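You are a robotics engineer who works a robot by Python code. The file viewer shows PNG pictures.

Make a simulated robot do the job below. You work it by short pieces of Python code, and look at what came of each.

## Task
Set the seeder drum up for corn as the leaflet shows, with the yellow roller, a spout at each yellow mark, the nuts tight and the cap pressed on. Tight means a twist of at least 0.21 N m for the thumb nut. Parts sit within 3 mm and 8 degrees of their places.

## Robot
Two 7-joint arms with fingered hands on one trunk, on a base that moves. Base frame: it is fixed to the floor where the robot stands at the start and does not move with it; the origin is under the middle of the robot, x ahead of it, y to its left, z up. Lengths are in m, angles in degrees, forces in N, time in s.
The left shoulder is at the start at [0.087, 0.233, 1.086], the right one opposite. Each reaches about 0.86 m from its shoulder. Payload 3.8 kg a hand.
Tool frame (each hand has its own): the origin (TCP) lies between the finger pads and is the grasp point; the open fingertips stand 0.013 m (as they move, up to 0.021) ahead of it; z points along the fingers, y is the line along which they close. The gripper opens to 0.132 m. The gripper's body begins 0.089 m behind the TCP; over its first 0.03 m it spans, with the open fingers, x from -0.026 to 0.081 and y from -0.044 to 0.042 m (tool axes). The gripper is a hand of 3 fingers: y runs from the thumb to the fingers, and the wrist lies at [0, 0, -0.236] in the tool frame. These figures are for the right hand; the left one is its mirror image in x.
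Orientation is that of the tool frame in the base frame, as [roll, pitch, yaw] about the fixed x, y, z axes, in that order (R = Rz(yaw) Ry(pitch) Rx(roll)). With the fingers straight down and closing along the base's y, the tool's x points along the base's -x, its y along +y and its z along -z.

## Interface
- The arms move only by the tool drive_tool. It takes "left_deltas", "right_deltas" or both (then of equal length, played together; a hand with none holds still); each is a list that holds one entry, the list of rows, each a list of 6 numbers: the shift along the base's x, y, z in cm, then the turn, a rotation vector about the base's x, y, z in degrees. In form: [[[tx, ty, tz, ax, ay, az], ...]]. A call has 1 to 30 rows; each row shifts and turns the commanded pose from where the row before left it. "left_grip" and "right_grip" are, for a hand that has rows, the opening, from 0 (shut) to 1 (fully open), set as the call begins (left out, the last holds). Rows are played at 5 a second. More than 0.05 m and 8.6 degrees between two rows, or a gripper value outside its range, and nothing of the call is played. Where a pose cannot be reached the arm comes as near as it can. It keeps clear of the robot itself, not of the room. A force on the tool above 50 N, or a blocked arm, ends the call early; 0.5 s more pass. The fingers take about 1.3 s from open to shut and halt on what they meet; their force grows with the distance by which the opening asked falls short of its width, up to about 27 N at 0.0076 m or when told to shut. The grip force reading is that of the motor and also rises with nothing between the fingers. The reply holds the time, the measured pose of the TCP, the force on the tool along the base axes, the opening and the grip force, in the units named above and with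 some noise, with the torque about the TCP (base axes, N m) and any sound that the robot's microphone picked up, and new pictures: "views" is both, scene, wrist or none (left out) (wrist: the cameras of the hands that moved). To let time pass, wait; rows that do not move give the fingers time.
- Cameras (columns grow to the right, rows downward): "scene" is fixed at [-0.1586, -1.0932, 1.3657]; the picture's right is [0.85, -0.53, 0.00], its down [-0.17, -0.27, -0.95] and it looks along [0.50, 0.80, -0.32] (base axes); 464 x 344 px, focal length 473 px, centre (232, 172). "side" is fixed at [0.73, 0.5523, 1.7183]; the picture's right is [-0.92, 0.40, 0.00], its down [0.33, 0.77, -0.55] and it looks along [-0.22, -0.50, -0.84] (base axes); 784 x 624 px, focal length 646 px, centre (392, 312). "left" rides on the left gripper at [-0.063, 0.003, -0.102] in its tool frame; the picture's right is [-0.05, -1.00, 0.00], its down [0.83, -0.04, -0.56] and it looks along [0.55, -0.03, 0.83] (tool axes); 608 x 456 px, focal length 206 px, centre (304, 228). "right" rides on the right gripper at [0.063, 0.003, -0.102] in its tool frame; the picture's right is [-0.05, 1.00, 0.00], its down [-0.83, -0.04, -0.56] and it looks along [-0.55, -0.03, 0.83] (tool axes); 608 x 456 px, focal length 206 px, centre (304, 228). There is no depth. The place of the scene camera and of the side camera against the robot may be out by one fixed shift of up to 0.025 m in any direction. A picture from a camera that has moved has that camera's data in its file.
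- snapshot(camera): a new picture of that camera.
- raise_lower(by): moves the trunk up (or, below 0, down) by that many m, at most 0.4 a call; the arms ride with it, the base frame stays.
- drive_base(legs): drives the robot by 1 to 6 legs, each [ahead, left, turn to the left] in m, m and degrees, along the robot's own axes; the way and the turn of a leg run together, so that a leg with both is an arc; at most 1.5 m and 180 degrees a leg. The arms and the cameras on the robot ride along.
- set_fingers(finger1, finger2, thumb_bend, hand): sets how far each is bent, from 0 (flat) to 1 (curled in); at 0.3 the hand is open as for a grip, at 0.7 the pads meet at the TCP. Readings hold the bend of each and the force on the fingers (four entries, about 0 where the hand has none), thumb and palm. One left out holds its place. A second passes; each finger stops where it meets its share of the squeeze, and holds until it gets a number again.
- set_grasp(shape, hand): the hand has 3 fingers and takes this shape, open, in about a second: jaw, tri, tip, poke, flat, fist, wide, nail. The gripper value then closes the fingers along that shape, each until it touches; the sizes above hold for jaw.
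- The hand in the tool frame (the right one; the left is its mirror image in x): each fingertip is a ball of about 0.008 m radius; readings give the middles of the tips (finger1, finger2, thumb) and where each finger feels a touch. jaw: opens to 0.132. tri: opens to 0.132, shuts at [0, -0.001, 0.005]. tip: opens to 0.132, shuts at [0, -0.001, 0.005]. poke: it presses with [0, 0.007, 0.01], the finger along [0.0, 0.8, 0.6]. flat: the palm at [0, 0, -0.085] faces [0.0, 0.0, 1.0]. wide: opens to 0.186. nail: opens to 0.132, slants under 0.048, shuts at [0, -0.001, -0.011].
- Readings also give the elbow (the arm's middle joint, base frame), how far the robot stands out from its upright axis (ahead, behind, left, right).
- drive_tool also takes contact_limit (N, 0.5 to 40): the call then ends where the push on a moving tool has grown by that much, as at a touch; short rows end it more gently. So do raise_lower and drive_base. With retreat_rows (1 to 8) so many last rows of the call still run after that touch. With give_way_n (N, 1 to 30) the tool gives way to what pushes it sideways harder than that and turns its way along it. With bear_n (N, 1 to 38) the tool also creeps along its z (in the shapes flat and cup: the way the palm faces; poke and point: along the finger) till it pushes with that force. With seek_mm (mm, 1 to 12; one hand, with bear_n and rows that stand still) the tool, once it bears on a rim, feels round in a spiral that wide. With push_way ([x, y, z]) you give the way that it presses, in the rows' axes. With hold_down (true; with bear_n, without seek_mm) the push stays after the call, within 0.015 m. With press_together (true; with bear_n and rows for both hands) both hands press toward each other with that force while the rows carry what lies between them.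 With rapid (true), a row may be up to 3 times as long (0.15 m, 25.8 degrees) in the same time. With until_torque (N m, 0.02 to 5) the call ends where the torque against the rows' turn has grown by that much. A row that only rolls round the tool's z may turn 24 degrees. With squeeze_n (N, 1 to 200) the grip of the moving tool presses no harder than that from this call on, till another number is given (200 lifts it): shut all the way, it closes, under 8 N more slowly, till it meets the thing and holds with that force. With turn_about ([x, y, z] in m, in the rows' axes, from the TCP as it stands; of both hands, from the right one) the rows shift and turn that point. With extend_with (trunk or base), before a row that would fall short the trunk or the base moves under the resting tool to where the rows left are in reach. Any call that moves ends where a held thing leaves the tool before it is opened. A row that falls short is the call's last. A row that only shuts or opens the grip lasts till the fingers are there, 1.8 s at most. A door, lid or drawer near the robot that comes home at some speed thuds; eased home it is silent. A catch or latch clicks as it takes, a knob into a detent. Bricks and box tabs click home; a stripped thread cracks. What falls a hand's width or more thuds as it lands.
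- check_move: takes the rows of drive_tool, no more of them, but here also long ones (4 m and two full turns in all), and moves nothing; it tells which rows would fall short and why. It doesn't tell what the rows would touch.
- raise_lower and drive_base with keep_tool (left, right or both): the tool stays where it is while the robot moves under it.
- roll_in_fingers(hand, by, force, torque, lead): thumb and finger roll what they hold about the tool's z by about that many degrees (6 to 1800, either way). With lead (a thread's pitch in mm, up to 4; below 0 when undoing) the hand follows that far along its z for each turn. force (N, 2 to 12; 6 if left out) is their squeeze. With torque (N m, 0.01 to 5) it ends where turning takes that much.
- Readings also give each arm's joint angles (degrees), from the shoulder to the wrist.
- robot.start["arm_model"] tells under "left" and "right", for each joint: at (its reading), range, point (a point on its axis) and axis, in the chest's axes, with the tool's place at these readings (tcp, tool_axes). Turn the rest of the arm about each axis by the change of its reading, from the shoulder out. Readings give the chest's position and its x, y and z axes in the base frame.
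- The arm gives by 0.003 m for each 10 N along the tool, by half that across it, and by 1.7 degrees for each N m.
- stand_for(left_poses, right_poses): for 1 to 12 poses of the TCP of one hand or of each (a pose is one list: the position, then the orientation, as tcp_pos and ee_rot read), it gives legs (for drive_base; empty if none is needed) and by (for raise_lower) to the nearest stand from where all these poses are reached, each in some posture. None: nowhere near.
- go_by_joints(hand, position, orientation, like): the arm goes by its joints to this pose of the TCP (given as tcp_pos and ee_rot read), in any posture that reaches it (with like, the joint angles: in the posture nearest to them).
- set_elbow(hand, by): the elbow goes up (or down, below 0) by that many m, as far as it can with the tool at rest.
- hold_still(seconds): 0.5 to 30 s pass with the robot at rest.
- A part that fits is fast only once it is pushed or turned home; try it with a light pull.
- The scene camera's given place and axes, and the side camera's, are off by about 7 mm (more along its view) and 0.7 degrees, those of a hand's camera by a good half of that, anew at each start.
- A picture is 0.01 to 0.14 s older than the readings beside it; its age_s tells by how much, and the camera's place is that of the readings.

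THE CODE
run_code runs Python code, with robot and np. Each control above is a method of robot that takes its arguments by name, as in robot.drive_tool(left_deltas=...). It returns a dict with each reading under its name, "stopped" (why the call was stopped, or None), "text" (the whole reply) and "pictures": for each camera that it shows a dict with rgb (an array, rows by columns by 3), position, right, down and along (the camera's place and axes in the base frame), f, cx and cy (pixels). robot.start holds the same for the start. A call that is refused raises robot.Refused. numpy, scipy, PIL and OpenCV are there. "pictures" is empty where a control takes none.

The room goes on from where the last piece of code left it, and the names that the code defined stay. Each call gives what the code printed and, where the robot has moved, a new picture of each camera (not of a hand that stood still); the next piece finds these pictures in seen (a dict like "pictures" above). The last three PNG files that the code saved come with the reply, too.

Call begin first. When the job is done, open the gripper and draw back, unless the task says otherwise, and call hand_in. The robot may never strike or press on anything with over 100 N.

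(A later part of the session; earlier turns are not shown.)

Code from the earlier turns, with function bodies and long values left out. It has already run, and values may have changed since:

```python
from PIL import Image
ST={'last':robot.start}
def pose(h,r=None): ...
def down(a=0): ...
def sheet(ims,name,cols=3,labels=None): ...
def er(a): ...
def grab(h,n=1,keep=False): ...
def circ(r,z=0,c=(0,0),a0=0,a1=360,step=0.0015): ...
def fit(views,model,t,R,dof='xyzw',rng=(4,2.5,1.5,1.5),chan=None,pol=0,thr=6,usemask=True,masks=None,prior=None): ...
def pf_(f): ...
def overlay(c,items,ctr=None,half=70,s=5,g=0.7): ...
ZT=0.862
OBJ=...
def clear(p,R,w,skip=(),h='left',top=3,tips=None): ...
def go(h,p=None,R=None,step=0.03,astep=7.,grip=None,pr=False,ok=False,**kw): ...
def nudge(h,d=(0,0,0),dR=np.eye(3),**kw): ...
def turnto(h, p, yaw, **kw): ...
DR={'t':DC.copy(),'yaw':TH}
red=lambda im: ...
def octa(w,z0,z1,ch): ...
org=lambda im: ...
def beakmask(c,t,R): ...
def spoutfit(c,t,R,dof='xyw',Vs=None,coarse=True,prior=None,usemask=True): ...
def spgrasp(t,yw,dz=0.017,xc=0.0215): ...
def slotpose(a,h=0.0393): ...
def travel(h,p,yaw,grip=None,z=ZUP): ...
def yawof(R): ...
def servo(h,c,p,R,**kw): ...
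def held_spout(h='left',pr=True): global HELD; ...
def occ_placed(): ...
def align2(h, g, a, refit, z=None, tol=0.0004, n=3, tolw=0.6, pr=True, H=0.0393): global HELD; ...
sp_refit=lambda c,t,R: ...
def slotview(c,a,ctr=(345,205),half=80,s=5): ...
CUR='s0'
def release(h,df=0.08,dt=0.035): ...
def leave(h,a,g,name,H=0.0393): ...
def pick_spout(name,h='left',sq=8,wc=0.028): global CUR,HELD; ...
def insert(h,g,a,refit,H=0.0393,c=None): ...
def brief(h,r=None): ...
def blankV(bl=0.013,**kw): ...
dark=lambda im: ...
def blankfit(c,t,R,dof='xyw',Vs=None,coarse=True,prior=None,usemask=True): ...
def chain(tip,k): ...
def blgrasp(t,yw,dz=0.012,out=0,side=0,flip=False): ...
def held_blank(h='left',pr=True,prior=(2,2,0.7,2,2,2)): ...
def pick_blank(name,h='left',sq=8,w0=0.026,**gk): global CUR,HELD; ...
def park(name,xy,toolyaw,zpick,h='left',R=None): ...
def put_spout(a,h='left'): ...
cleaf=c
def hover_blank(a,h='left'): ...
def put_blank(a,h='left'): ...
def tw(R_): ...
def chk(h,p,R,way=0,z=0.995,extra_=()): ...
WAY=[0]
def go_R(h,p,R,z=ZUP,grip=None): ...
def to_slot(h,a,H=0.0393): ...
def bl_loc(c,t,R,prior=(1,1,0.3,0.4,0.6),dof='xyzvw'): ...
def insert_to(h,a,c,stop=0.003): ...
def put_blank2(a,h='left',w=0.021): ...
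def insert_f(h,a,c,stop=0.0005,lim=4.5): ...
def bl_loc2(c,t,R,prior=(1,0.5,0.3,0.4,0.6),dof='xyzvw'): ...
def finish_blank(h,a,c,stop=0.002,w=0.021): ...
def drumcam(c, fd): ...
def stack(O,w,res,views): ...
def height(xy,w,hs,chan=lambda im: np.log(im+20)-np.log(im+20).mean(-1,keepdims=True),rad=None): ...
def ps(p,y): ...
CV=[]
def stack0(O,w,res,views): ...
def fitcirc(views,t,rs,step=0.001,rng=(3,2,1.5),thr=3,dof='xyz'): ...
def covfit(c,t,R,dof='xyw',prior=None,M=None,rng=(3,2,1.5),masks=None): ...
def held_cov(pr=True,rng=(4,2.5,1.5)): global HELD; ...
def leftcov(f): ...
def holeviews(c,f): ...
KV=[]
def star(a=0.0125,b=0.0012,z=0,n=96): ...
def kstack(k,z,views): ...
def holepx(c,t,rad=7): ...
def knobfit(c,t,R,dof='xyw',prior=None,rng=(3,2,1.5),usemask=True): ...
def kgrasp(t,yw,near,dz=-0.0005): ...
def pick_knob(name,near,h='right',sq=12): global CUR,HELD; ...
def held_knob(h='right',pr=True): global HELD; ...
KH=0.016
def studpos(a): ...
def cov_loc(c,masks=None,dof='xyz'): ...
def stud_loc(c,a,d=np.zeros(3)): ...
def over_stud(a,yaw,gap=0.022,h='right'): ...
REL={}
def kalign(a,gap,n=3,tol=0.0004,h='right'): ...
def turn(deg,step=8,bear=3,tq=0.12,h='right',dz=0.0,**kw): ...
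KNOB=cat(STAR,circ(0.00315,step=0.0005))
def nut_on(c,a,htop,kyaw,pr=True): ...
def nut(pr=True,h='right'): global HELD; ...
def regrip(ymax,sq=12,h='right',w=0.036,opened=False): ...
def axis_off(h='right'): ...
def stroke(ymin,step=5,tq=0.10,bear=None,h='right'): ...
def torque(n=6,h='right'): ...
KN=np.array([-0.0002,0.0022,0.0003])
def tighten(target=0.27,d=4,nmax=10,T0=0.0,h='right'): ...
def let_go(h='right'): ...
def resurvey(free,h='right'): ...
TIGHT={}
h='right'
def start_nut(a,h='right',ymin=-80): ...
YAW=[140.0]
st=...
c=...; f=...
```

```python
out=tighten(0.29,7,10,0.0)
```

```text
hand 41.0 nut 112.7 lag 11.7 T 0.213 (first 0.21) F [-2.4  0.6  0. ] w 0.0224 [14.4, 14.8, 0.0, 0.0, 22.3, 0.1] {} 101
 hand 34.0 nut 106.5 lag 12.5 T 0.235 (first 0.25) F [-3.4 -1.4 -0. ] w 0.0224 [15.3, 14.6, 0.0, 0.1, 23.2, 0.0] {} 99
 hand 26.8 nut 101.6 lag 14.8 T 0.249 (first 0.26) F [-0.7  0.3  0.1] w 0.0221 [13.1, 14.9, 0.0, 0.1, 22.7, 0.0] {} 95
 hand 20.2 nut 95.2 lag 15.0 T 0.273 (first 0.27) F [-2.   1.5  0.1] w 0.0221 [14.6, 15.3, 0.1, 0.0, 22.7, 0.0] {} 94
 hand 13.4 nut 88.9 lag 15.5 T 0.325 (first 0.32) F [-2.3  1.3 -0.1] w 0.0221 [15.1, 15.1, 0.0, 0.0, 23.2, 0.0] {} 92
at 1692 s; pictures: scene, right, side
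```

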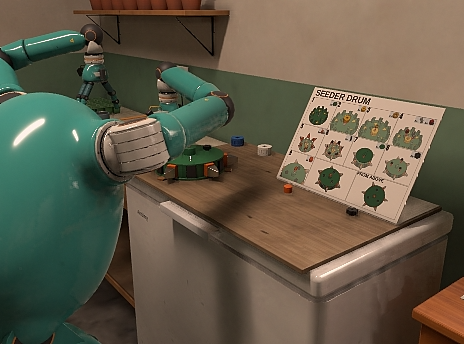

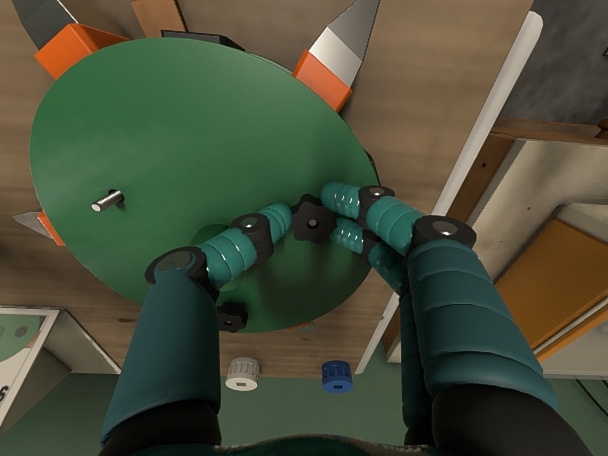

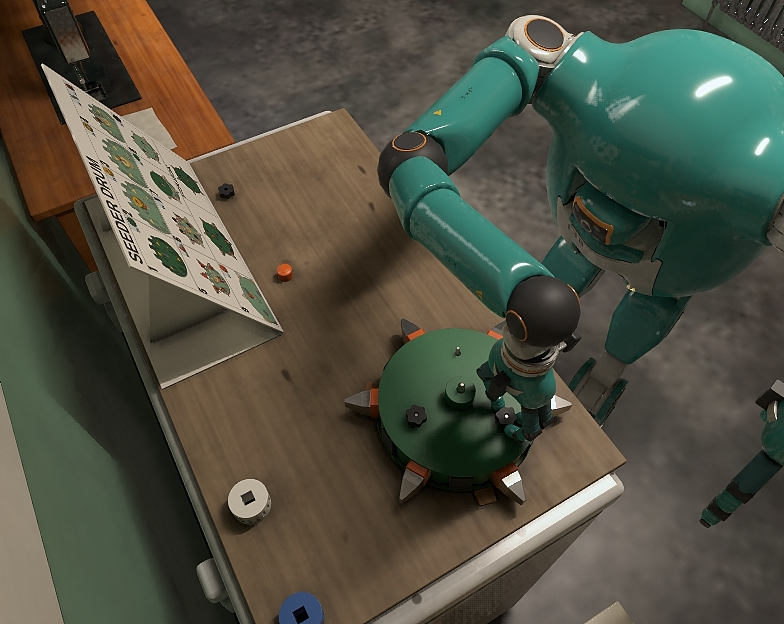

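```python
let_go(); cs_=resurvey((240,))
for near in (22,-38):
    g,t,yw=OBJ['k2']; p,R=kgrasp(t,yw,near); print(near,clear(p,R,0.036,['k2'],h='right'),chk('right',p,R)[:60])
c,f=pick_knob('k2',22)
```

```text
nut top over cover 15.8 off axis [0.1 0.4] yaw 29.3 n 105 114 0.23 in hand [-2.2  3.6 -0.3] cover d [ 1. -1. -1.]
 free torque 0.006385739848152349
 cover d [ 0.4 -0.1 -0.2]
 stud 240 [-27.2 -62.6  12.5] was [-27.1 -62.7  12.5] 22
22 [(18.9, 'leaf', 'f2.0'), (144.5, 'cap', 'f0.1'), (355.5, 's1', 'f1.1')] every row is in reach
right fingertips at the last pose, as 
-38 [(-1.2, 'leaf', 'f0.0'), (155.7, 'cap', 'f1.1'), (353.1, 's1', 'cam')] every row is in reach
right fingertips at the last pose, as 
 clear [(18.9, 'leaf', 'f2.0'), (144.5, 'cap', 'f0.1'), (355.5, 's1', 'f1.1')]
 hover t [ 0.6622 -0.3111  0.878 ] yaw 23.12 tilt [0. 0.] n 128/133 rms 0.31 sd [0.06 0.07 0.61]
 at t [ 0.6632 -0.3115  0.878 ] yaw 22.86 tilt [0. 0.] n 130/135 rms 0.26 sd [0.05 0.06 0.53] [ 1.1  0.3 -0.1]
 xyz t [ 0.6633 -0.3114  0.8777] yaw 22.96 tilt [0. 0.] n 133/135 rms 0.27 sd [0.21 0.1  0.37 0.52]
z 0.8770 yaw 22.7 F [-0.18, 0.14, 0.51] T [-0.01, 0.03, -0.02] w 0.0209 g 11.6 q7 -86.8  
[[0.0077, 0.0157, 0.0052], [-0.0075, 0.0136, 0.0051], [0.0013, -0.0138, 0.004]] [[0.0121, 0.0187, 0.0056], [-0.012, 0.0178, 0.0041], [-0.0002, -0.019, 0.004]] [6.1, 5.2, 0.0, 0.0, 10.5, 0.0]
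 held t [ 0.6628 -0.3101  0.8779] yaw 21.85 tilt [-0. -0.] n 120/128 rms 0.26 sd [0.06 0.06 0.57] [ 0.3  2.  -1.2] [-0.13, 0.22, 0.52] [6.2, 5.3, 0.0, 0.1, 10.5, 0.1]
 held t [ 0.6635 -0.311   0.9177] yaw 21.91 tilt [-0.  -0.1] n 118/126 rms 0.27 sd [0.06 0.06 0.59] [ 0.3  2.  -1.2] [0.21, -0.14, -0.62] [5.9, 5.2, 0.0, 0.0, 10.4, 0.1]
 6dof t [ 0.6635 -0.311   0.9178] yaw 21.88 tilt [-0.2  1.5] n 93/93 rms 0.23 sd [0.39 0.19 0.69 1.06 0.97 0.65]
at 1716 s; pictures: scene, right, side, a.png
```

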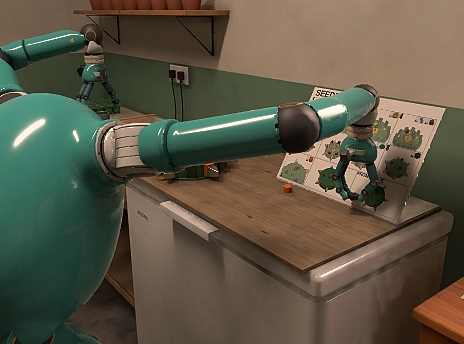

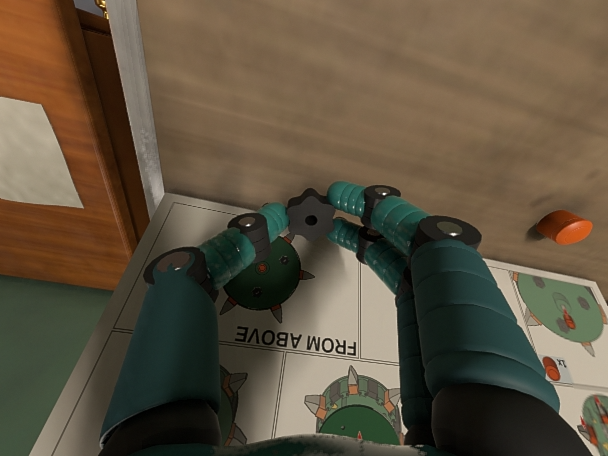

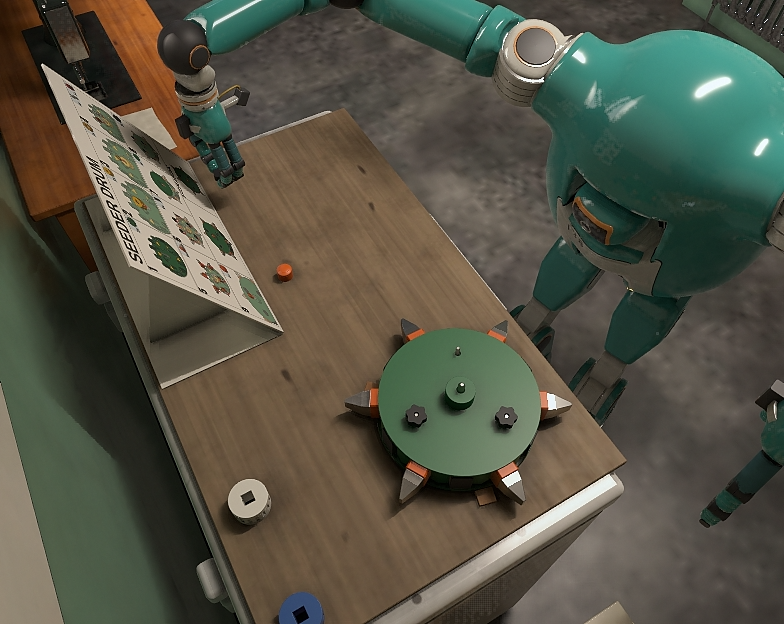

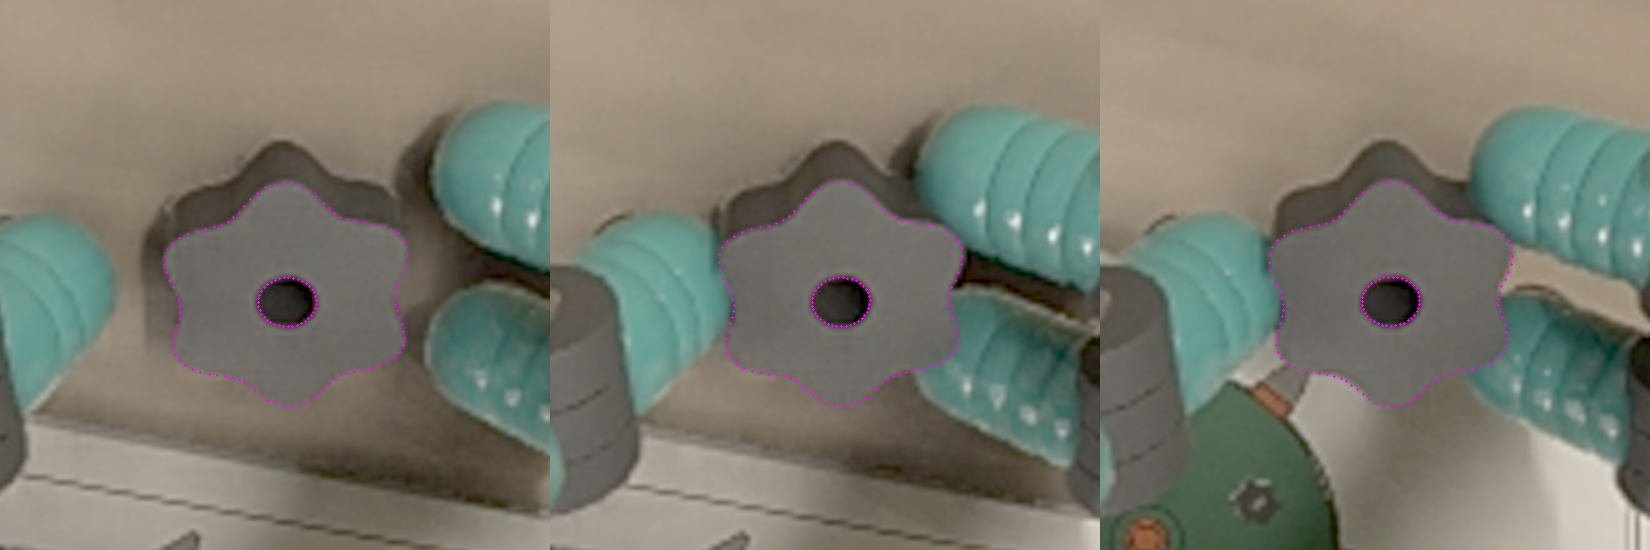

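```python
h='right'; a=240
go(h,[0.62,-0.29,0.96]); 
T=studpos(a)+[0,0,KH+0.022]; t_=chk(h,T,down(162),way=1); print(t_[:100]); assert 'every row' in t_
go_R(h,np.array([0.5,-0.05,0.995]),down(60),z=0.995)
WAY[0]=1; c,f,fc,fs=over_stud(a,162,gap=0.033); print(c['q'])
im=overlay(c,[(KNOB,f['t'],f['R']),(fs['M'],fc['t']+REL[a],fs['R'])],ctr=(308,195),half=55,s=6,g=0.6)
if fs['n']>18 and np.linalg.norm(fs['t']-fc['t']-REL[a])<0.002: REL[a]=0.5*(REL[a]+np.r_[(fs['t']-fc['t'])[:2],0.0125])
c=kalign(a,0.003)
YAW=[162.0]; c=start_nut(a,ymin=28); print(YAW)
f=c['fit']; sheet([im,overlay(c,[(KNOB,f['t'],f['R'])],ctr=(308,215),half=55,s=6,g=0.5)],'a.png',2)
```

```text
every row is in reach
right fingertips at the last pose, as now bent (base frame): [[0.454, 0.144, 0
 held t [0.45   0.1634 0.9772] yaw 161.36 tilt [-0.6  0. ] n 131/133 rms 0.25 sd [0.05 0.05 0.49] [ 0.   1.9 -1.2] [0.14, -0.08, -0.28] [6.7, 5.8, 0.0, 0.1, 10.9, 0.1]
 cover t [0.4789 0.2259 0.9144] yaw 5.43 tilt [0. 0.] n 206/212 rms 0.26 sd [0.06 0.06 0.07] [ 1.1 -1.1 -0.6]
 stud t [0.4506 0.1642 0.9269] yaw 0.00 tilt [0. 0.] n 34/34 rms 0.23 sd [0.13 0.15] [ 0.3  0.3 -0.6] rel cover [-28.4 -61.7  12.5]
[121.7, 44.1, -66.2, 94.7, 101.2, -100.8, -150.4]
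  e [  1.    0.3 -31.4] cover d [ 1.1 -1.1 -0.6] 205 held [ 0.   1.9 -1.2] F [0.1, 0.25, 0.1] tilt [0.4 0. ]
  e [-0.3 -0.1  0.7] cover d [ 0.9 -2.4 -0.8] 160 held [ 0.1  1.9 -1.2] F [0.1, 0.04, -0.22] tilt [0.3 0. ]
  e [ 0.5 -0.6  9.6] cover d [ 0.6 -1.4 -1.6] 129 held [-0.3  1.7 -1.2] F [-2.62, 1.04, 0.97] tilt [0.3 0. ]
z 0.9315 yaw 116.9 F [-2.4, 0.1, 1.9] T [-0.01, 0.0, 0.05] w 0.0205 g 12.4 q7 -105.1  
    None {}
  e [ 0.7 -0.9  9.9] cover d [ 1.6 -2.3 -0.9] 189 held [-0.5  1.9 -1.2] F [-1.88, 1.11, 2.6] tilt [0.2 0.1]
z 0.9320 yaw 72.1 F [-1.3, 1.3, 2.2] T [0.04, 0.01, 0.01] w 0.0207 g 12.1 q7 -60.3  
    None {}
  e [-0.1 -0.9 10.3] cover d [ 0.7 -0.7 -0.6] 182 held [-0.6  2.1 -1.2] F [-0.92, 2.82, 1.69] tilt [-0.1  0.3]
z 0.9317 yaw 27.8 F [-0.1, 1.5, 2.6] T [0.02, -0.04, 0.01] w 0.0206 g 12.3 q7 -16.0  
    None {}
  e [-0.7 -0.6 10.3] cover d [-0.8 -1.1 -0.4] 184 held [-0.5  2.1 -1.2] F [0.52, 2.26, 2.38] tilt [-0.1  0. ]
[np.float64(27.900000000000006)]
at 1739 s; pictures: scene, right, side, a.png
```

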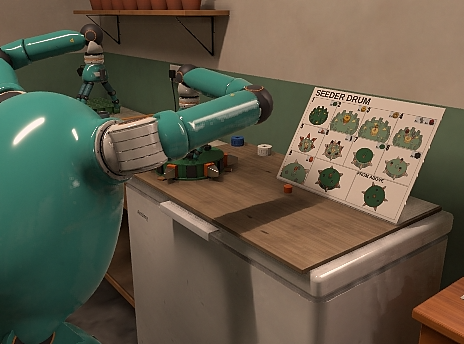

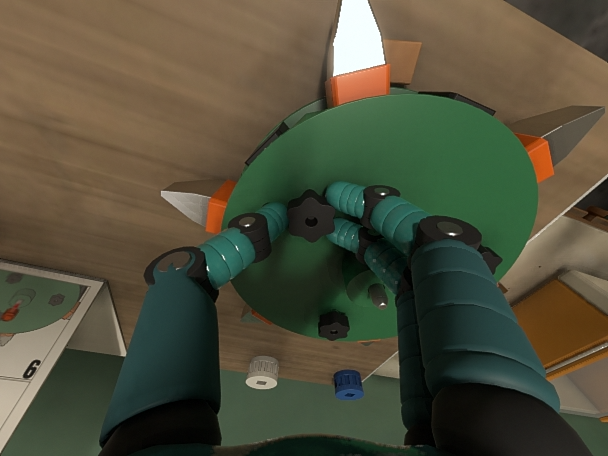

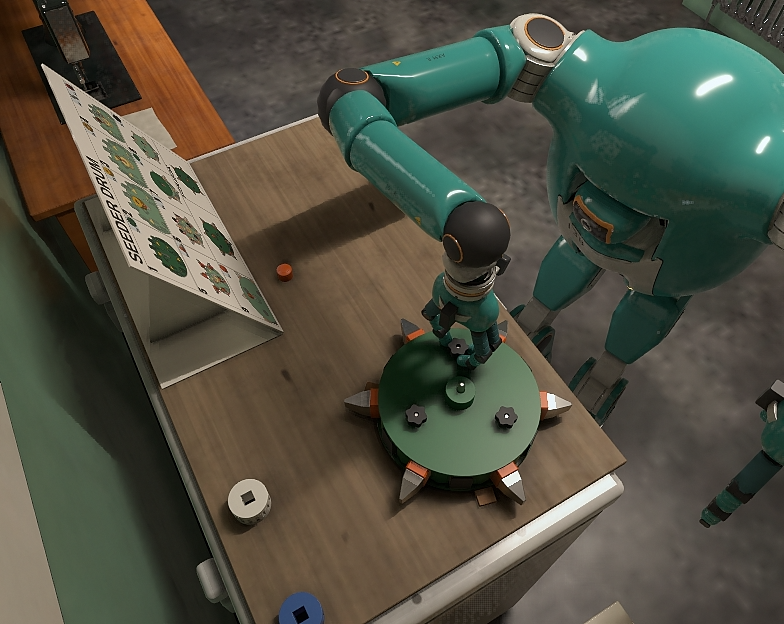

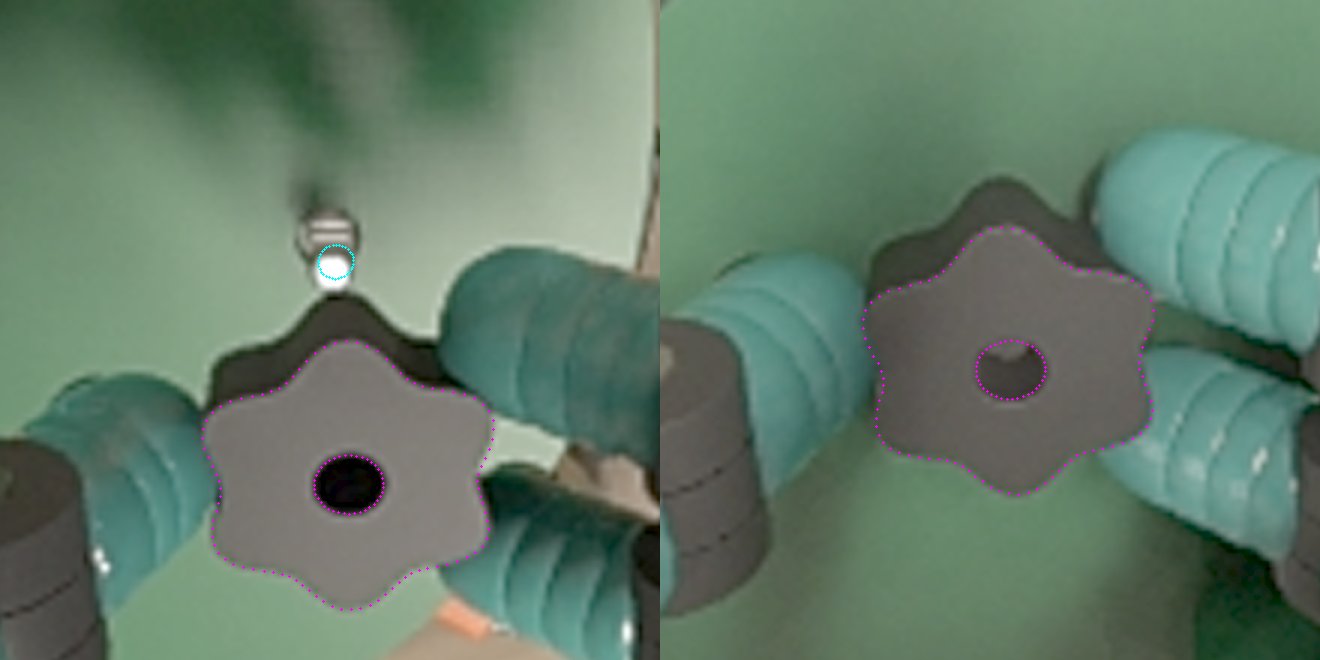

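```python
NS=dict(a=240,h=0.0188,yaw=f['yaw'])
nudge(h,[0,0,0.001])
import io,contextlib
for i in range(8):
    buf=io.StringIO()
    try:
        with contextlib.redirect_stdout(buf):
            c,f=regrip(172,sq=16); y1=YAW[0]; hh=f['h']; st=stroke(28,step=5,tq=0.10)
    except Exception as e:
        print(buf.getvalue()); raise
    L=buf.getvalue().strip().split('\n'); print(i,'from %.0f to %.0f h %.1f'%(y1,YAW[0],hh*1000),st,L[-2][:110],L[-1][:150])
    if st: break
print(torque()); c,f=nut()
```

```text
0 from 149 to 28 h 18.9 False z 0.9326 yaw 28.2 F [1.0, 1.6, 0.8] T [0.03, 0.0, 0.03] w 0.0206 g 11.1 q7 -16.1       None {}
1 from 150 to 28 h 18.6 False z 0.9336 yaw 27.6 F [-1.1, 0.0, 0.2] T [0.0, -0.02, 0.04] w 0.0214 g 16.4 q7 -15.6       None {}
2 from 152 to 28 h 18.4 False z 0.9322 yaw 27.9 F [-0.6, 2.4, 0.0] T [0.01, 0.01, 0.02] w 0.0225 g 15.8 q7 -15.8       None {}
3 from 151 to 28 h 17.9 False z 0.9320 yaw 28.3 F [-2.6, 1.0, -0.7] T [0.06, 0.05, 0.02] w 0.0206 g 13.0 q7 -16.3       None {}
4 from 152 to 28 h 17.7 False z 0.9329 yaw 27.5 F [-0.5, 1.3, -3.1] T [-0.01, 0.01, 0.03] w 0.0196 g 12.0 q7 -15.2       None {}
5 from 151 to 28 h 17.3 False z 0.9311 yaw 27.8 F [-1.4, -0.2, 0.0] T [0.01, 0.02, 0.04] w 0.0211 g 11.3 q7 -15.8       None {}
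6 from 150 to 28 h 17.0 False z 0.9306 yaw 27.8 F [-1.5, -2.4, -0.2] T [0.02, 0.0, 0.03] w 0.021 g 16.0 q7 -15.7       None {}
7 from 149 to 28 h 16.4 False z 0.9311 yaw 27.6 F [-0.8, -0.7, -0.8] T [0.0, -0.02, 0.05] w 0.0209 g 15.9 q7 -15.5       None {}
(np.float64(0.025697387738409228), np.float64(0.012564647642109603), array([-1.25  , -0.1   , -0.3333]))
 nut top over cover 16.6 off axis [0.  0.4] yaw 31.4 n 119 129 0.24 in hand [-0.5  2.4 -0.3] cover d [ 0.4 -1.4 -0.5]
at 1874 s; pictures: scene, side
```

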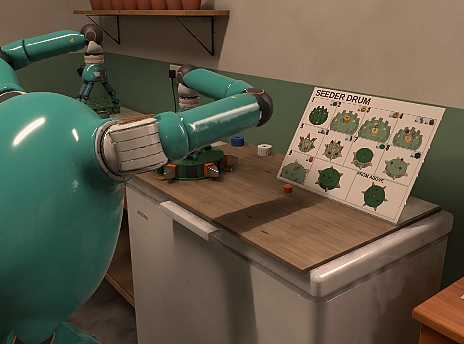

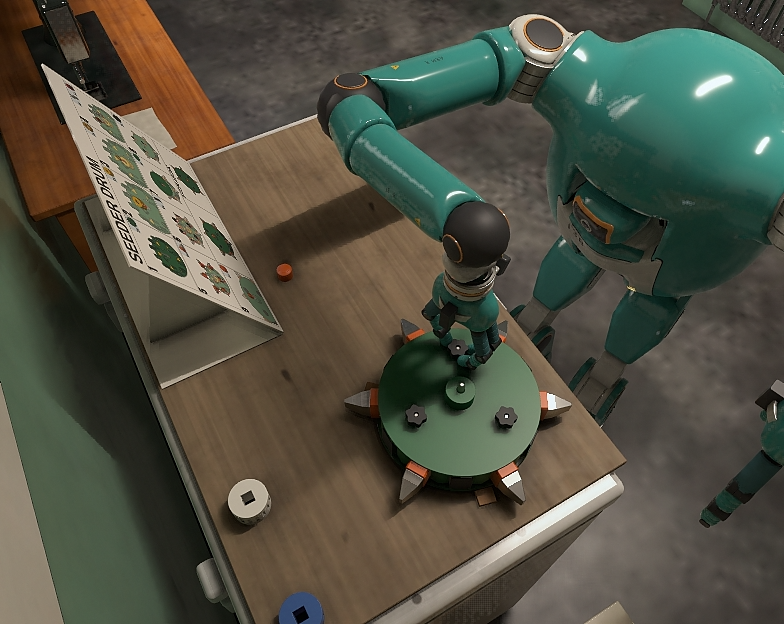

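```python
for i in range(5):
    buf=io.StringIO()
    try:
        with contextlib.redirect_stdout(buf):
            c,f=regrip(172,sq=16); y1=YAW[0]; hh=f['h']; st=stroke(28,step=4,tq=0.09)
    except Exception as e:
        print(buf.getvalue()); raise
    L=buf.getvalue().strip().split('\n'); print(i,'from %.0f to %.0f h %.1f'%(y1,YAW[0],hh*1000),st,L[-2][:110],L[-1][:150])
    if st or ST['last']['right_wrist_torque'][2]>0.1: st=True; break
print(torque()); c,f=nut()
if st:
    c,f=regrip(172,sq=27); print('at grip',torque())
    out=tighten(0.29,7,int((YAW[0]-28)//7),0.0)
```

```text
0 from 151 to 28 h 16.3 False z 0.9303 yaw 27.6 F [-3.5, -1.0, -0.3] T [0.06, 0.05, 0.03] w 0.0207 g 15.9 q7 -15.3       None {}
1 from 151 to 28 h 15.7 False z 0.9313 yaw 28.1 F [0.5, 2.9, -3.0] T [0.05, 0.02, -0.01] w 0.0216 g 11.3 q7 -15.6       None {}
2 from 152 to 28 h 15.6 False z 0.9292 yaw 28.1 F [-1.2, -0.4, 0.5] T [0.04, 0.01, 0.06] w 0.02 g 15.9 q7 -16.0       None {}
3 from 152 to 113 h 15.4 True z 0.9282 yaw 112.6 F [-0.1, -0.1, 1.2] T [-0.01, 0.02, 0.04] w 0.0206 g 15.7 q7 -100.7 stopped in row 11 (righ     stopped in row 11 (right hand): the torque grew by the amount asked; the commanded pose is now the measured one {'stopped in row 11 (right hand)':
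(np.float64(0.07148879618767649), np.float64(0.009550063020928382), array([-0.05  , -0.1   ,  0.0667]))
 nut top over cover 15.4 off axis [-0.2  0.5] yaw 56.2 n 103 123 0.36 in hand [-0.4  2.3  0.1] cover d [ 1.3 -1.6 -1.1]
 nut top over cover 15.2 off axis [-0.2  0.5] yaw 56.4 n 110 126 0.35 in hand [-0.6  2.4  0.4] cover d [ 1.3 -1.5 -1. ]
 nut top over cover 15.3 off axis [-0.3  0.5] yaw 56.4 n 121 129 0.38 in hand [0.1 1.7 3.3] cover d [ 2.1 -1.6 -1.3]
 nut top over cover 15.4 off axis [-0.1  0.7] yaw 56.6 n 112 123 0.37 in hand [-0.1  1.8 -0.2] cover d [ 0.8 -2.1 -0.6]
  gripped F [-0.19, -0.11, -0.07] [13.9, 13.6, 0.1, 0.0, 24.5, 0.0]
at grip (np.float64(-0.0199193324702116), np.float64(0.006666666666666666), array([-0.5333, -0.1667, -0.2833]))
 hand 109.8 nut 113.3 lag 3.5 T 0.104 (first 0.12) F [-1.9 -1.8 -0.9] w 0.0212 [16.1, 14.1, 0.0, 0.0, 22.8, 0.0] {} 101
 hand 103.1 nut 106.0 lag 3.0 T 0.132 (first 0.11) F [-1.3 -1.  -0.7] w 0.0210 [15.2, 14.1, 0.0, 0.0, 22.9, 0.0] {} 88
 hand 96.5 nut 99.8 lag 3.3 T 0.126 (first 0.15) F [-0.9 -1.6 -1.2] w 0.0210 [15.4, 14.1, 0.1, 0.0, 23.0, 0.0] {} 114
 hand 89.3 nut 93.0 lag 3.7 T 0.144 (first 0.16) F [-1.2 -0.9  0.1] w 0.0210 [15.9, 13.8, 0.0, 0.0, 22.7, 0.0] {} 99
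 hand 82.4 nut 87.2 lag 4.8 T 0.135 (first 0.19) F [-1.  -0.5 -0.4] w 0.0210 [15.8, 13.8, 0.0, 0.0, 22.6, 0.1] {} 115
 hand 75.5 nut 80.8 lag 5.3 T 0.198 (first 0.19) F [-0.7 -0.8 -0.3] w 0.0209 [16.0, 13.5, 0.0, 0.0, 22.4, 0.0] {} 98
 hand 68.5 nut 75.5 lag 7.0 T 0.190 (first 0.23) F [-1.2 -1.1  0.6] w 0.0209 [15.9, 13.5, 0.1, 0.0, 22.7, 0.1] {} 102
 hand 61.6 nut 69.3 lag 7.8 T 0.208 (first 0.22) F [-1.5 -0.3 -0.1] w 0.0208 [16.1, 13.5, 0.0, 0.1, 22.5, 0.1] {} 107
 hand 54.6 nut 63.6 lag 9.0 T 0.273 (first 0.26) F [-1.5 -0.9 -0.3] w 0.0208 [16.1, 13.6, 0.0, 0.1, 23.0, 0.0] {} 101
 hand 47.5 nut 58.6 lag 11.2 T 0.245 (first 0.27) F [-3.5  0.4 -0.2] w 0.0208 [16.7, 13.9, 0.1, 0.0, 22.5, 0.0] {} 108
 hand 41.0 nut 53.6 lag 12.7 T 0.262 (first 0.30) F [-0.7  0.1  0.3] w 0.0206 [15.8, 14.3, 0.0, 0.0, 24.2, 0.1] {} 104
 hand 33.9 nut 48.1 lag 14.3 T 0.308 (first 0.32) F [-0.8 -0.1 -0.3] w 0.0206 [15.8, 13.8, 0.0, 0.1, 24.7, 0.0] {} 103
at 1985 s; pictures: scene, right, side
```

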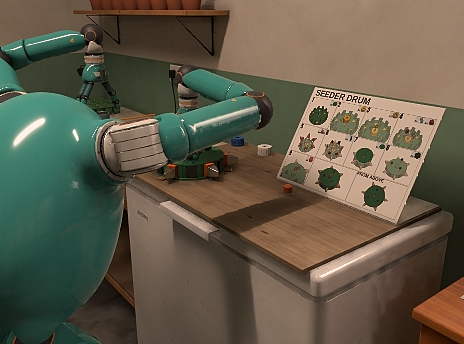

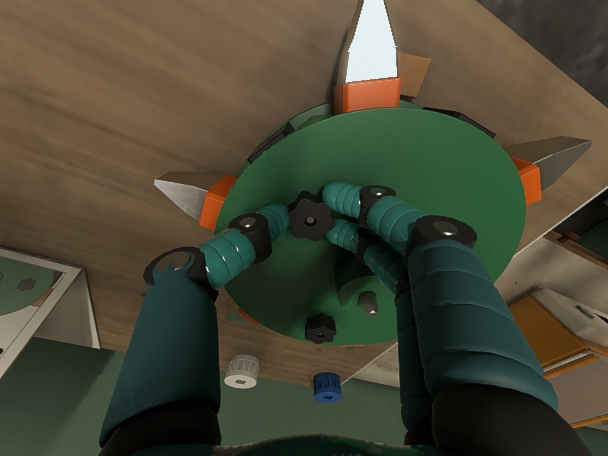

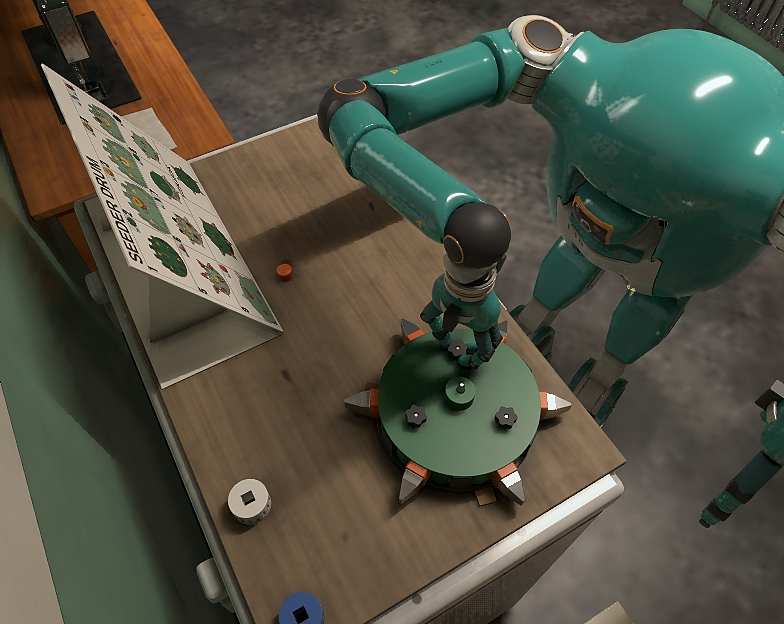

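```python
let_go(); print(TIGHT)
def recheck(a,name,ymax,h='right'):
    global NS,CUR
    CUR=name; kyaw=TIGHT[a]; y1=kyaw+60*np.floor((ymax-kyaw)/60); R=down(y1); t=OBJ['cover'][1]+np.r_[REL[a][:2],0.0152]+[0.0007,-0.0008,-0.0006]
    go_R(h,t-R@KN,R,z=0.985,grip=0.038/0.132); go(h,t-R@KN+[0,0,0.02],R,step=0.015)
    NS=dict(a=a,h=0.0157,yaw=kyaw); YAW[0]=y1; c,f=nut(); t=f['t'].copy(); t[2]=f['fc']['t'][2]+NS['h']
    r=servo(h,c,t-c['Rf']@KN+[0,0,0.002],R,step=0.004,contact_limit=4); assert not r['stopped']
    c,f=regrip(y1+10,sq=27,opened=True); print('at grip',torque())
    return tighten(0.265,3,8,0.0)
out=recheck(0,'k0',35)
```

```text
nut top over cover 15.6 off axis [-0.   0.4] yaw 49.1 n 112 122 0.24 in hand [-0.7  2.2 -0. ] cover d [ 1.7 -0.7 -0.8]
 free torque -0.023127683872884035
{0: 20.510000000000005, 120: 29.33, 240: 49.1}
 nut top over cover 14.8 off axis [-0.5 -0.5] yaw 20.7 n 103 114 0.28 in hand [-0.   1.6 22. ] cover d [ 0.9  0.3 -0.7]
 nut top over cover 15.0 off axis [-0.4 -0.3] yaw 20.9 n 113 123 0.26 in hand [-0.6  2.4  2.1] cover d [ 2.4 -0.8 -1.7]
 nut top over cover 15.1 off axis [-0.4 -0.2] yaw 20.8 n 112 120 0.26 in hand [-0.2  2.9  2.2] cover d [ 1.2 -1.4 -0.8]
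 nut top over cover 14.9 off axis [-0.3 -0.2] yaw 20.6 n 103 120 0.28 in hand [-0.8  2.4  0.6] cover d [ 1.9 -0.8 -0.5]
  gripped F [1.55, 1.46, -0.1] [11.6, 16.3, 0.0, 0.0, 23.7, 0.0]
at grip (np.float64(-0.08365982633715167), np.float64(0.002805418038433911), array([ 1.5833,  2.2333, -0.1833]))
 hand 18.4 nut 20.8 lag 2.4 T 0.034 (first -0.02) F [ 1.   2.9 -0.1] w 0.0207 [12.1, 15.5, 0.0, 0.0, 22.5, 0.0] {} 98
 hand 15.4 nut 20.5 lag 5.1 T 0.121 (first 0.11) F [-2.6 -0.3 -0.2] w 0.0208 [14.0, 14.0, 0.0, 0.0, 23.9, 0.1] {} 88
 hand 12.5 nut 19.8 lag 7.3 T 0.196 (first 0.20) F [-3.  -1.3 -0.3] w 0.0201 [14.9, 14.1, 0.0, 0.1, 24.9, 0.1] {} 91
 hand 9.5 nut 19.8 lag 10.3 T 0.215 (first 0.23) F [ 0.8 -1.6 -0.5] w 0.0202 [13.2, 15.2, 0.1, 0.0, 25.8, 0.0] {} 95
 hand 6.8 nut 19.4 lag 12.6 T 0.260 (first 0.23) F [ 1.7 -1.7 -0.4] w 0.0201 [12.2, 15.8, 0.0, 0.0, 26.0, 0.0] {} 94
 hand 3.8 nut 16.9 lag 13.0 T 0.256 (first 0.28) F [-0.2 -0.5 -0.4] w 0.0201 [13.4, 15.9, 0.0, 0.1, 25.2, 0.0] {} 99
 hand 0.5 nut 13.9 lag 13.4 T 0.272 (first 0.31) F [-0.6  0.1 -0.2] w 0.0206 [13.5, 15.3, 0.1, 0.1, 24.5, 0.0] {} 101
at 2021 s; pictures: scene, right, side
```

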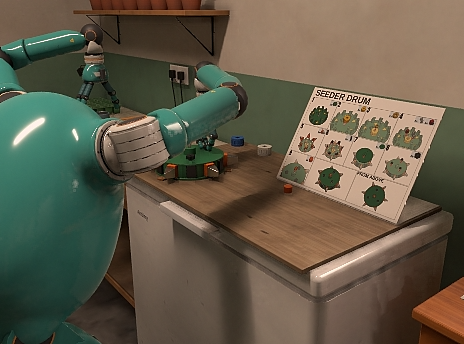

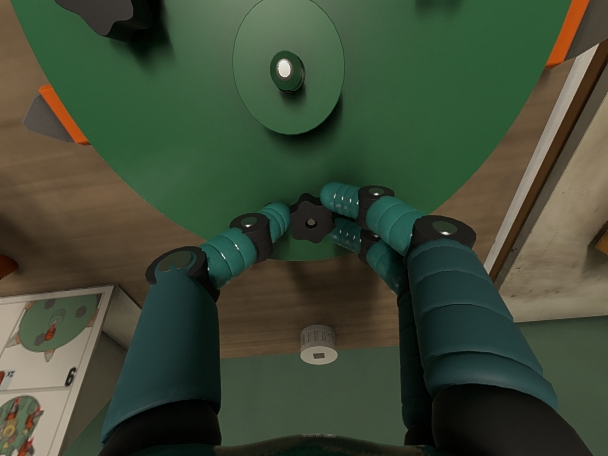

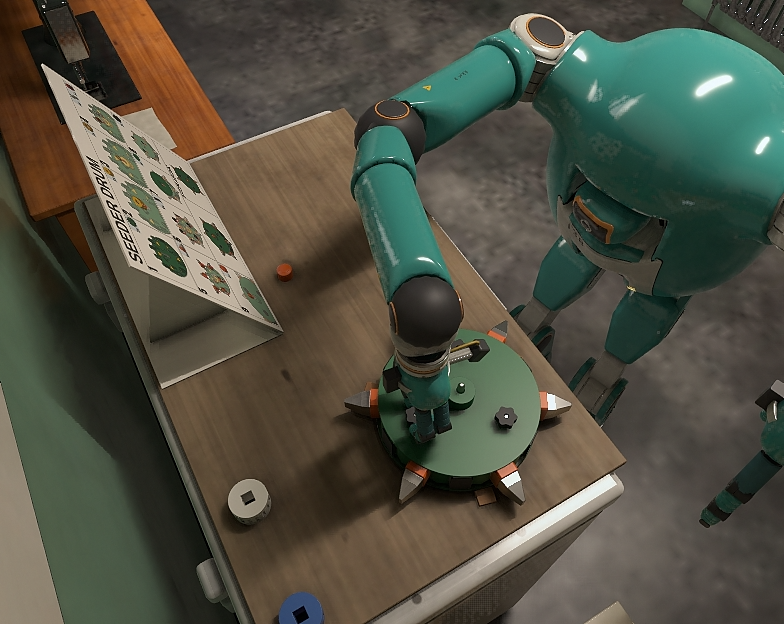

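```python
out=tighten(0.305,5,3,0.0)
let_go(); out=recheck(120,'k1',110)
out=tighten(0.305,5,3,0.0)
```

```text
hand -4.2 nut 10.6 lag 14.8 T 0.293 (first 0.29) F [-1.7 -0.1  0.4] w 0.0206 [13.5, 15.7, 0.0, 0.1, 24.4, 0.1] {} 99
 hand -9.3 nut 5.6 lag 14.9 T 0.322 (first 0.31) F [-0.5  0.4  0.5] w 0.0206 [13.6, 15.4, 0.0, 0.0, 24.3, 0.0] {} 100
 nut top over cover 15.0 off axis [-0.3 -0.9] yaw 6.5 n 118 126 0.21 in hand [-2.2  2.7  0.5] cover d [ 1.3  0.5 -0.8]
 free torque 0.005142636024039019
 nut top over cover 15.5 off axis [-0.   0.4] yaw 29.4 n 108 117 0.31 in hand [-0.5  2.2 19.3] cover d [ 1.3 -0.6 -0.8]
 nut top over cover 15.7 off axis [-0.1  0.4] yaw 29.2 n 121 129 0.36 in hand [0.4 1.6 3.1] cover d [ 1.2 -0.9 -0.8]
 nut top over cover 15.8 off axis [-0.   0.4] yaw 29.6 n 126 132 0.37 in hand [0.4 1.6 2. ] cover d [ 1.9 -0.5 -0.7]
 nut top over cover 15.9 off axis [-0.1  0.4] yaw 29.7 n 103 122 0.36 in hand [-1.1  3.  -0. ] cover d [ 2.1 -1.1 -0.8]
  gripped F [0.66, -1.02, 0.18] [10.6, 14.3, 0.1, 0.0, 24.0, 0.0]
at grip (np.float64(-0.09728478276746683), np.float64(0.008050764858994135), array([ 0.0167, -0.2833, -0.0167]))
 hand 86.6 nut 29.4 lag 2.8 T 0.042 (first 0.05) F [0.2 0.7 0.3] w 0.0210 [12.4, 13.6, 0.1, 0.0, 22.5, 0.0] {} 104
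 hand 83.5 nut 29.0 lag 5.5 T 0.194 (first 0.19) F [-0.2 -1.  -0. ] w 0.0209 [14.4, 12.5, 0.0, 0.0, 21.9, 0.0] {} 99
 hand 80.8 nut 28.6 lag 7.8 T 0.210 (first 0.23) F [-0.6 -1.4  0.1] w 0.0205 [14.5, 12.7, 0.0, 0.0, 22.0, 0.0] {} 87
 hand 77.8 nut 28.0 lag 10.2 T 0.298 (first 0.33) F [-1.7 -3.4  0.5] w 0.0204 [15.9, 12.7, 0.0, 0.0, 22.3, 0.0] {} 84
 hand 73.1 nut 23.7 lag 10.6 T 0.319 (first 0.35) F [-2.3 -3.   0.2] w 0.0207 [16.0, 12.9, 0.0, 0.1, 22.3, 0.0] {} 95
at 2057 s; pictures: scene, right, side
```

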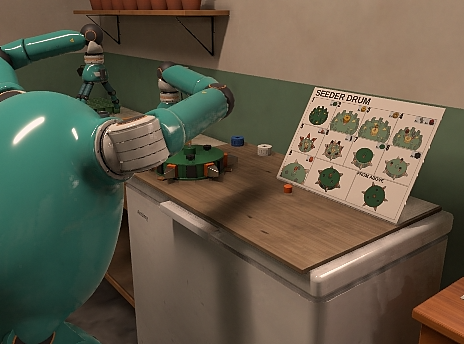

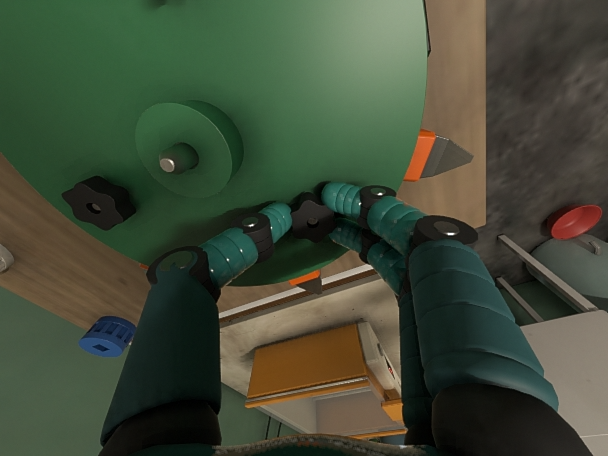

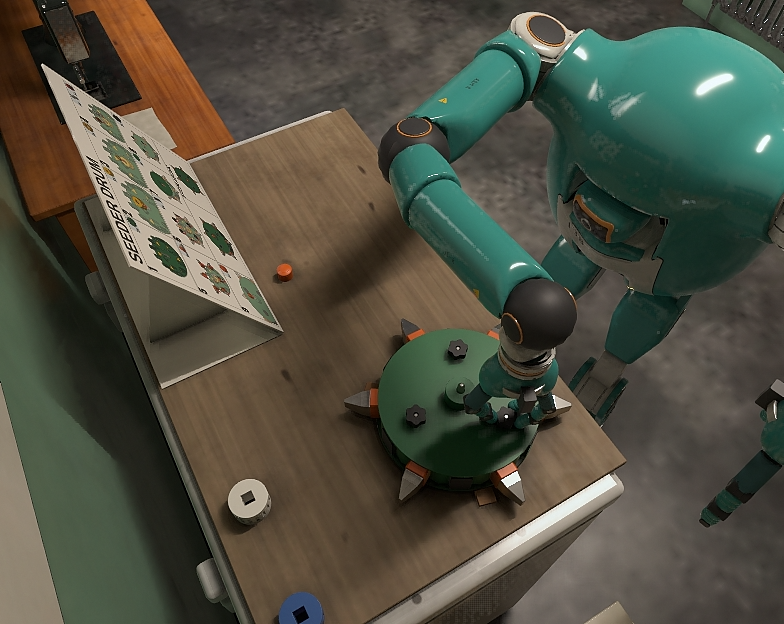

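```python
let_go(); SV=[]
for yw in (60,0,-70):
    turnto(h,np.r_[DR['t'][:2]+0.02*er(yw)[:2],0.985],yw,grip=0.8); c=grab(h); c['fc']=cov_loc(c); SV.append(c)
def covcam(c):
    c2=dict(c); c2['C']=c['C']-(c['fc']['t']-OBJ['cover'][1]); return c2
SV2=[covcam(c) for c in SV]
sc,r_,f=fitcirc(SV2,DR['t']+[0,0.0005,0.0795],np.arange(0.0018,0.0032,0.0002),step=0.0004); print('shaft tip',r_,sc,pf_(f),((f['t']-OBJ['cover'][1])*1000).round(1)); SHREL=f['t']-OBJ['cover'][1]
sc,r_,f2=fitcirc(SV2,OBJ['cover'][1]+[0,0,0.0215],np.arange(0.019,0.0205,0.00025)); print('hub top',r_,sc,((f2['t']-OBJ['cover'][1])*1000).round(1))
ims=[overlay(c,[(circ(0.0024,step=0.0004),f['t'],np.eye(3))],half=30,s=7,g=0.6) for c in SV2]
cap=OBJ['cap'][1]; PV=[]
travel(h,cap,-30,grip=0.05/0.132)
for yw in (-30,20,70):
    p=np.r_[cap[:2],0.915]; cl_=clear(p,down(yw),0.05,h=h); print(cl_); assert cl_[0][0]>8
    turnto(h,p,yw); PV.append(grab(h))
ims+=[overlay(c,[(circ(0.012),cap,np.eye(3)),(circ(0.012),np.r_[cap[:2],ZT],np.eye(3))],half=35,s=6,g=0.8) for c in PV]
sheet(ims,'a.png',3)
```

```text
nut top over cover 15.6 off axis [-0.   0.5] yaw 24.5 n 126 131 0.24 in hand [-1.3  3.2 -0.2] cover d [ 1.1 -0.6 -0.3]
 free torque 0.0027245530032859017
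shaft tip 0.0024000000000000002 0.71 t [0.4771 0.2267 0.9507] yaw 0.00 tilt [0. 0.] n 111/111 rms 0.29 sd [0.08 0.06 0.24] [-0.6 -0.4 35.6]
hub top 0.01975 0.8200000000000001 [ 0.  -0.  21.5]
[(29.3, 'cap', 'f0.0'), (30.1, 'leaf', 'f0.0'), (180.5, 's1', 'f1.0')]
[(29.3, 'cap', 'f0.0'), (51.0, 'leaf', 'f2.0'), (155.9, 's1', 'f1.1')]
[(29.3, 'cap', 'f0.0'), (31.7, 'leaf', 'f2.0'), (159.9, 's1', 'f0.1')]
at 2080 s; pictures: scene, right, side, a.png
```

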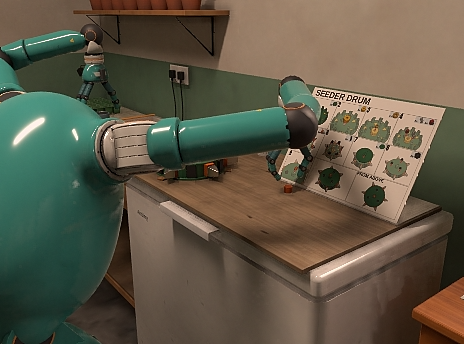

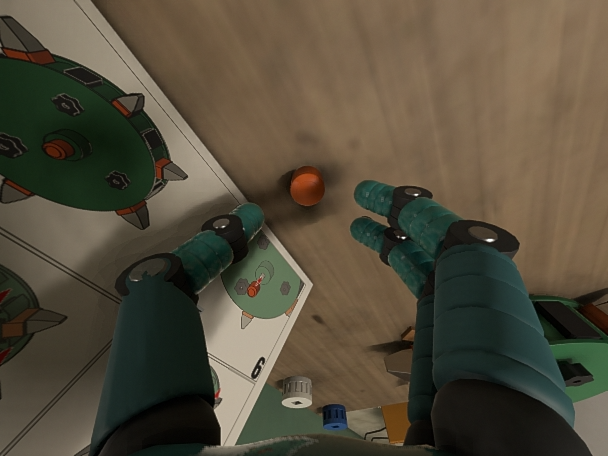

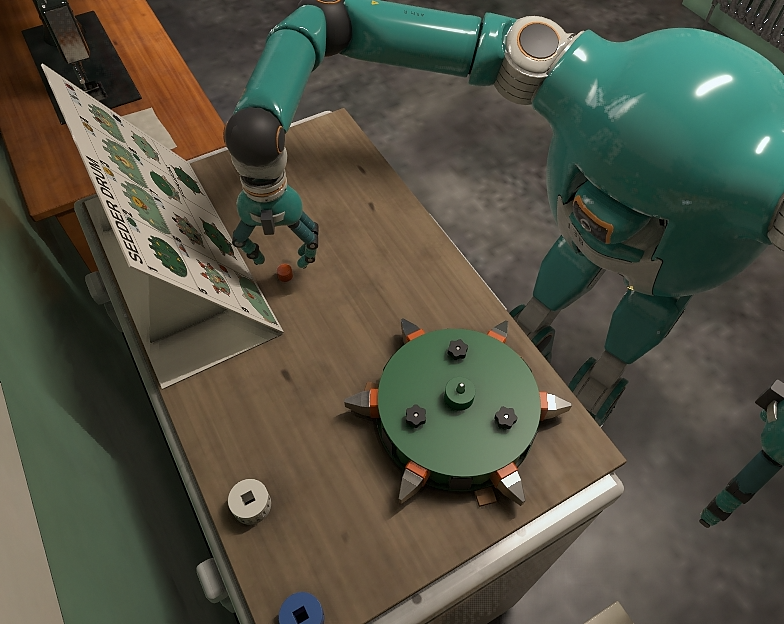

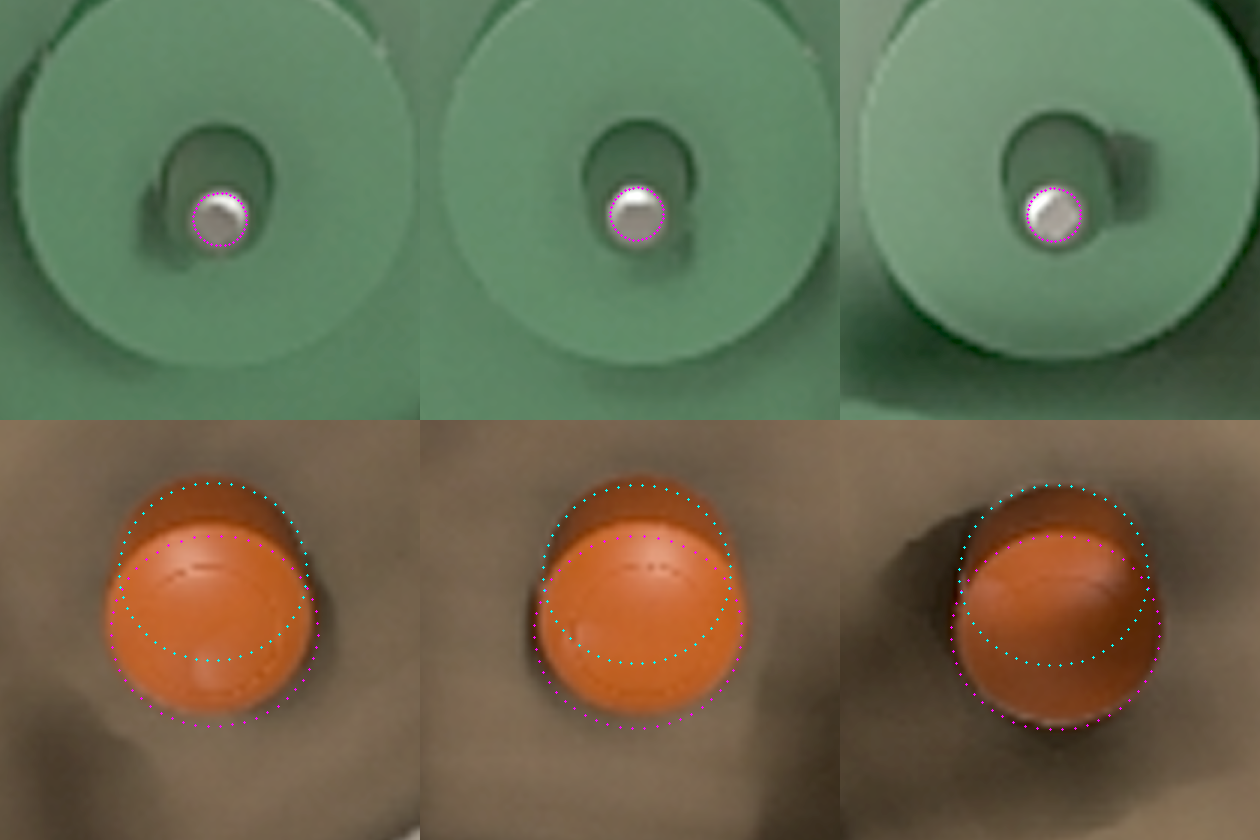

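```python
sc,r_,f=fitcirc(PV+KV[:1]+KV[3:]+[cleaf],np.array([0.6243,-0.0995,0.878]),np.arange(0.0118,0.0129,0.0002)); print('shoulder',r_,sc,pf_(f))
for c in PV:
    f1=fit([c],circ(r_,step=0.001),f['t'],np.eye(3),dof='xyz',rng=(3,2,1.5),thr=3); print(pf_(f1))
RC_=r_; capt=f['t'].copy()
ims=[overlay(c,[(circ(r_),capt,np.eye(3)),(circ(r_),np.r_[capt[:2],ZT],np.eye(3)),(circ(0.008),np.r_[capt[:2],capt[2]+0.003],np.eye(3))],half=25,s=8,g=0.8) for c in (PV[1],CV[0],CV[1],KV[3],cleaf)]
sheet(ims,'a.png',5)
```

```text
shoulder 0.0118 0.5514864864864865 t [ 0.6245 -0.0998  0.8783] yaw 0.00 tilt [0. 0.] n 371/431 rms 0.34 sd [0.04 0.05 0.08]
t [ 0.6241 -0.0995  0.8795] yaw 0.00 tilt [0. 0.] n 74/74 rms 0.13 sd [0.24 0.16 0.61]
t [ 0.6238 -0.0998  0.8796] yaw 0.00 tilt [0. 0.] n 74/74 rms 0.14 sd [0.26 0.11 0.61]
t [ 0.6247 -0.1005  0.8813] yaw 0.00 tilt [0. 0.] n 69/72 rms 0.23 sd [0.14 0.27 0.66]
at 2080 s; pictures: a.png
```

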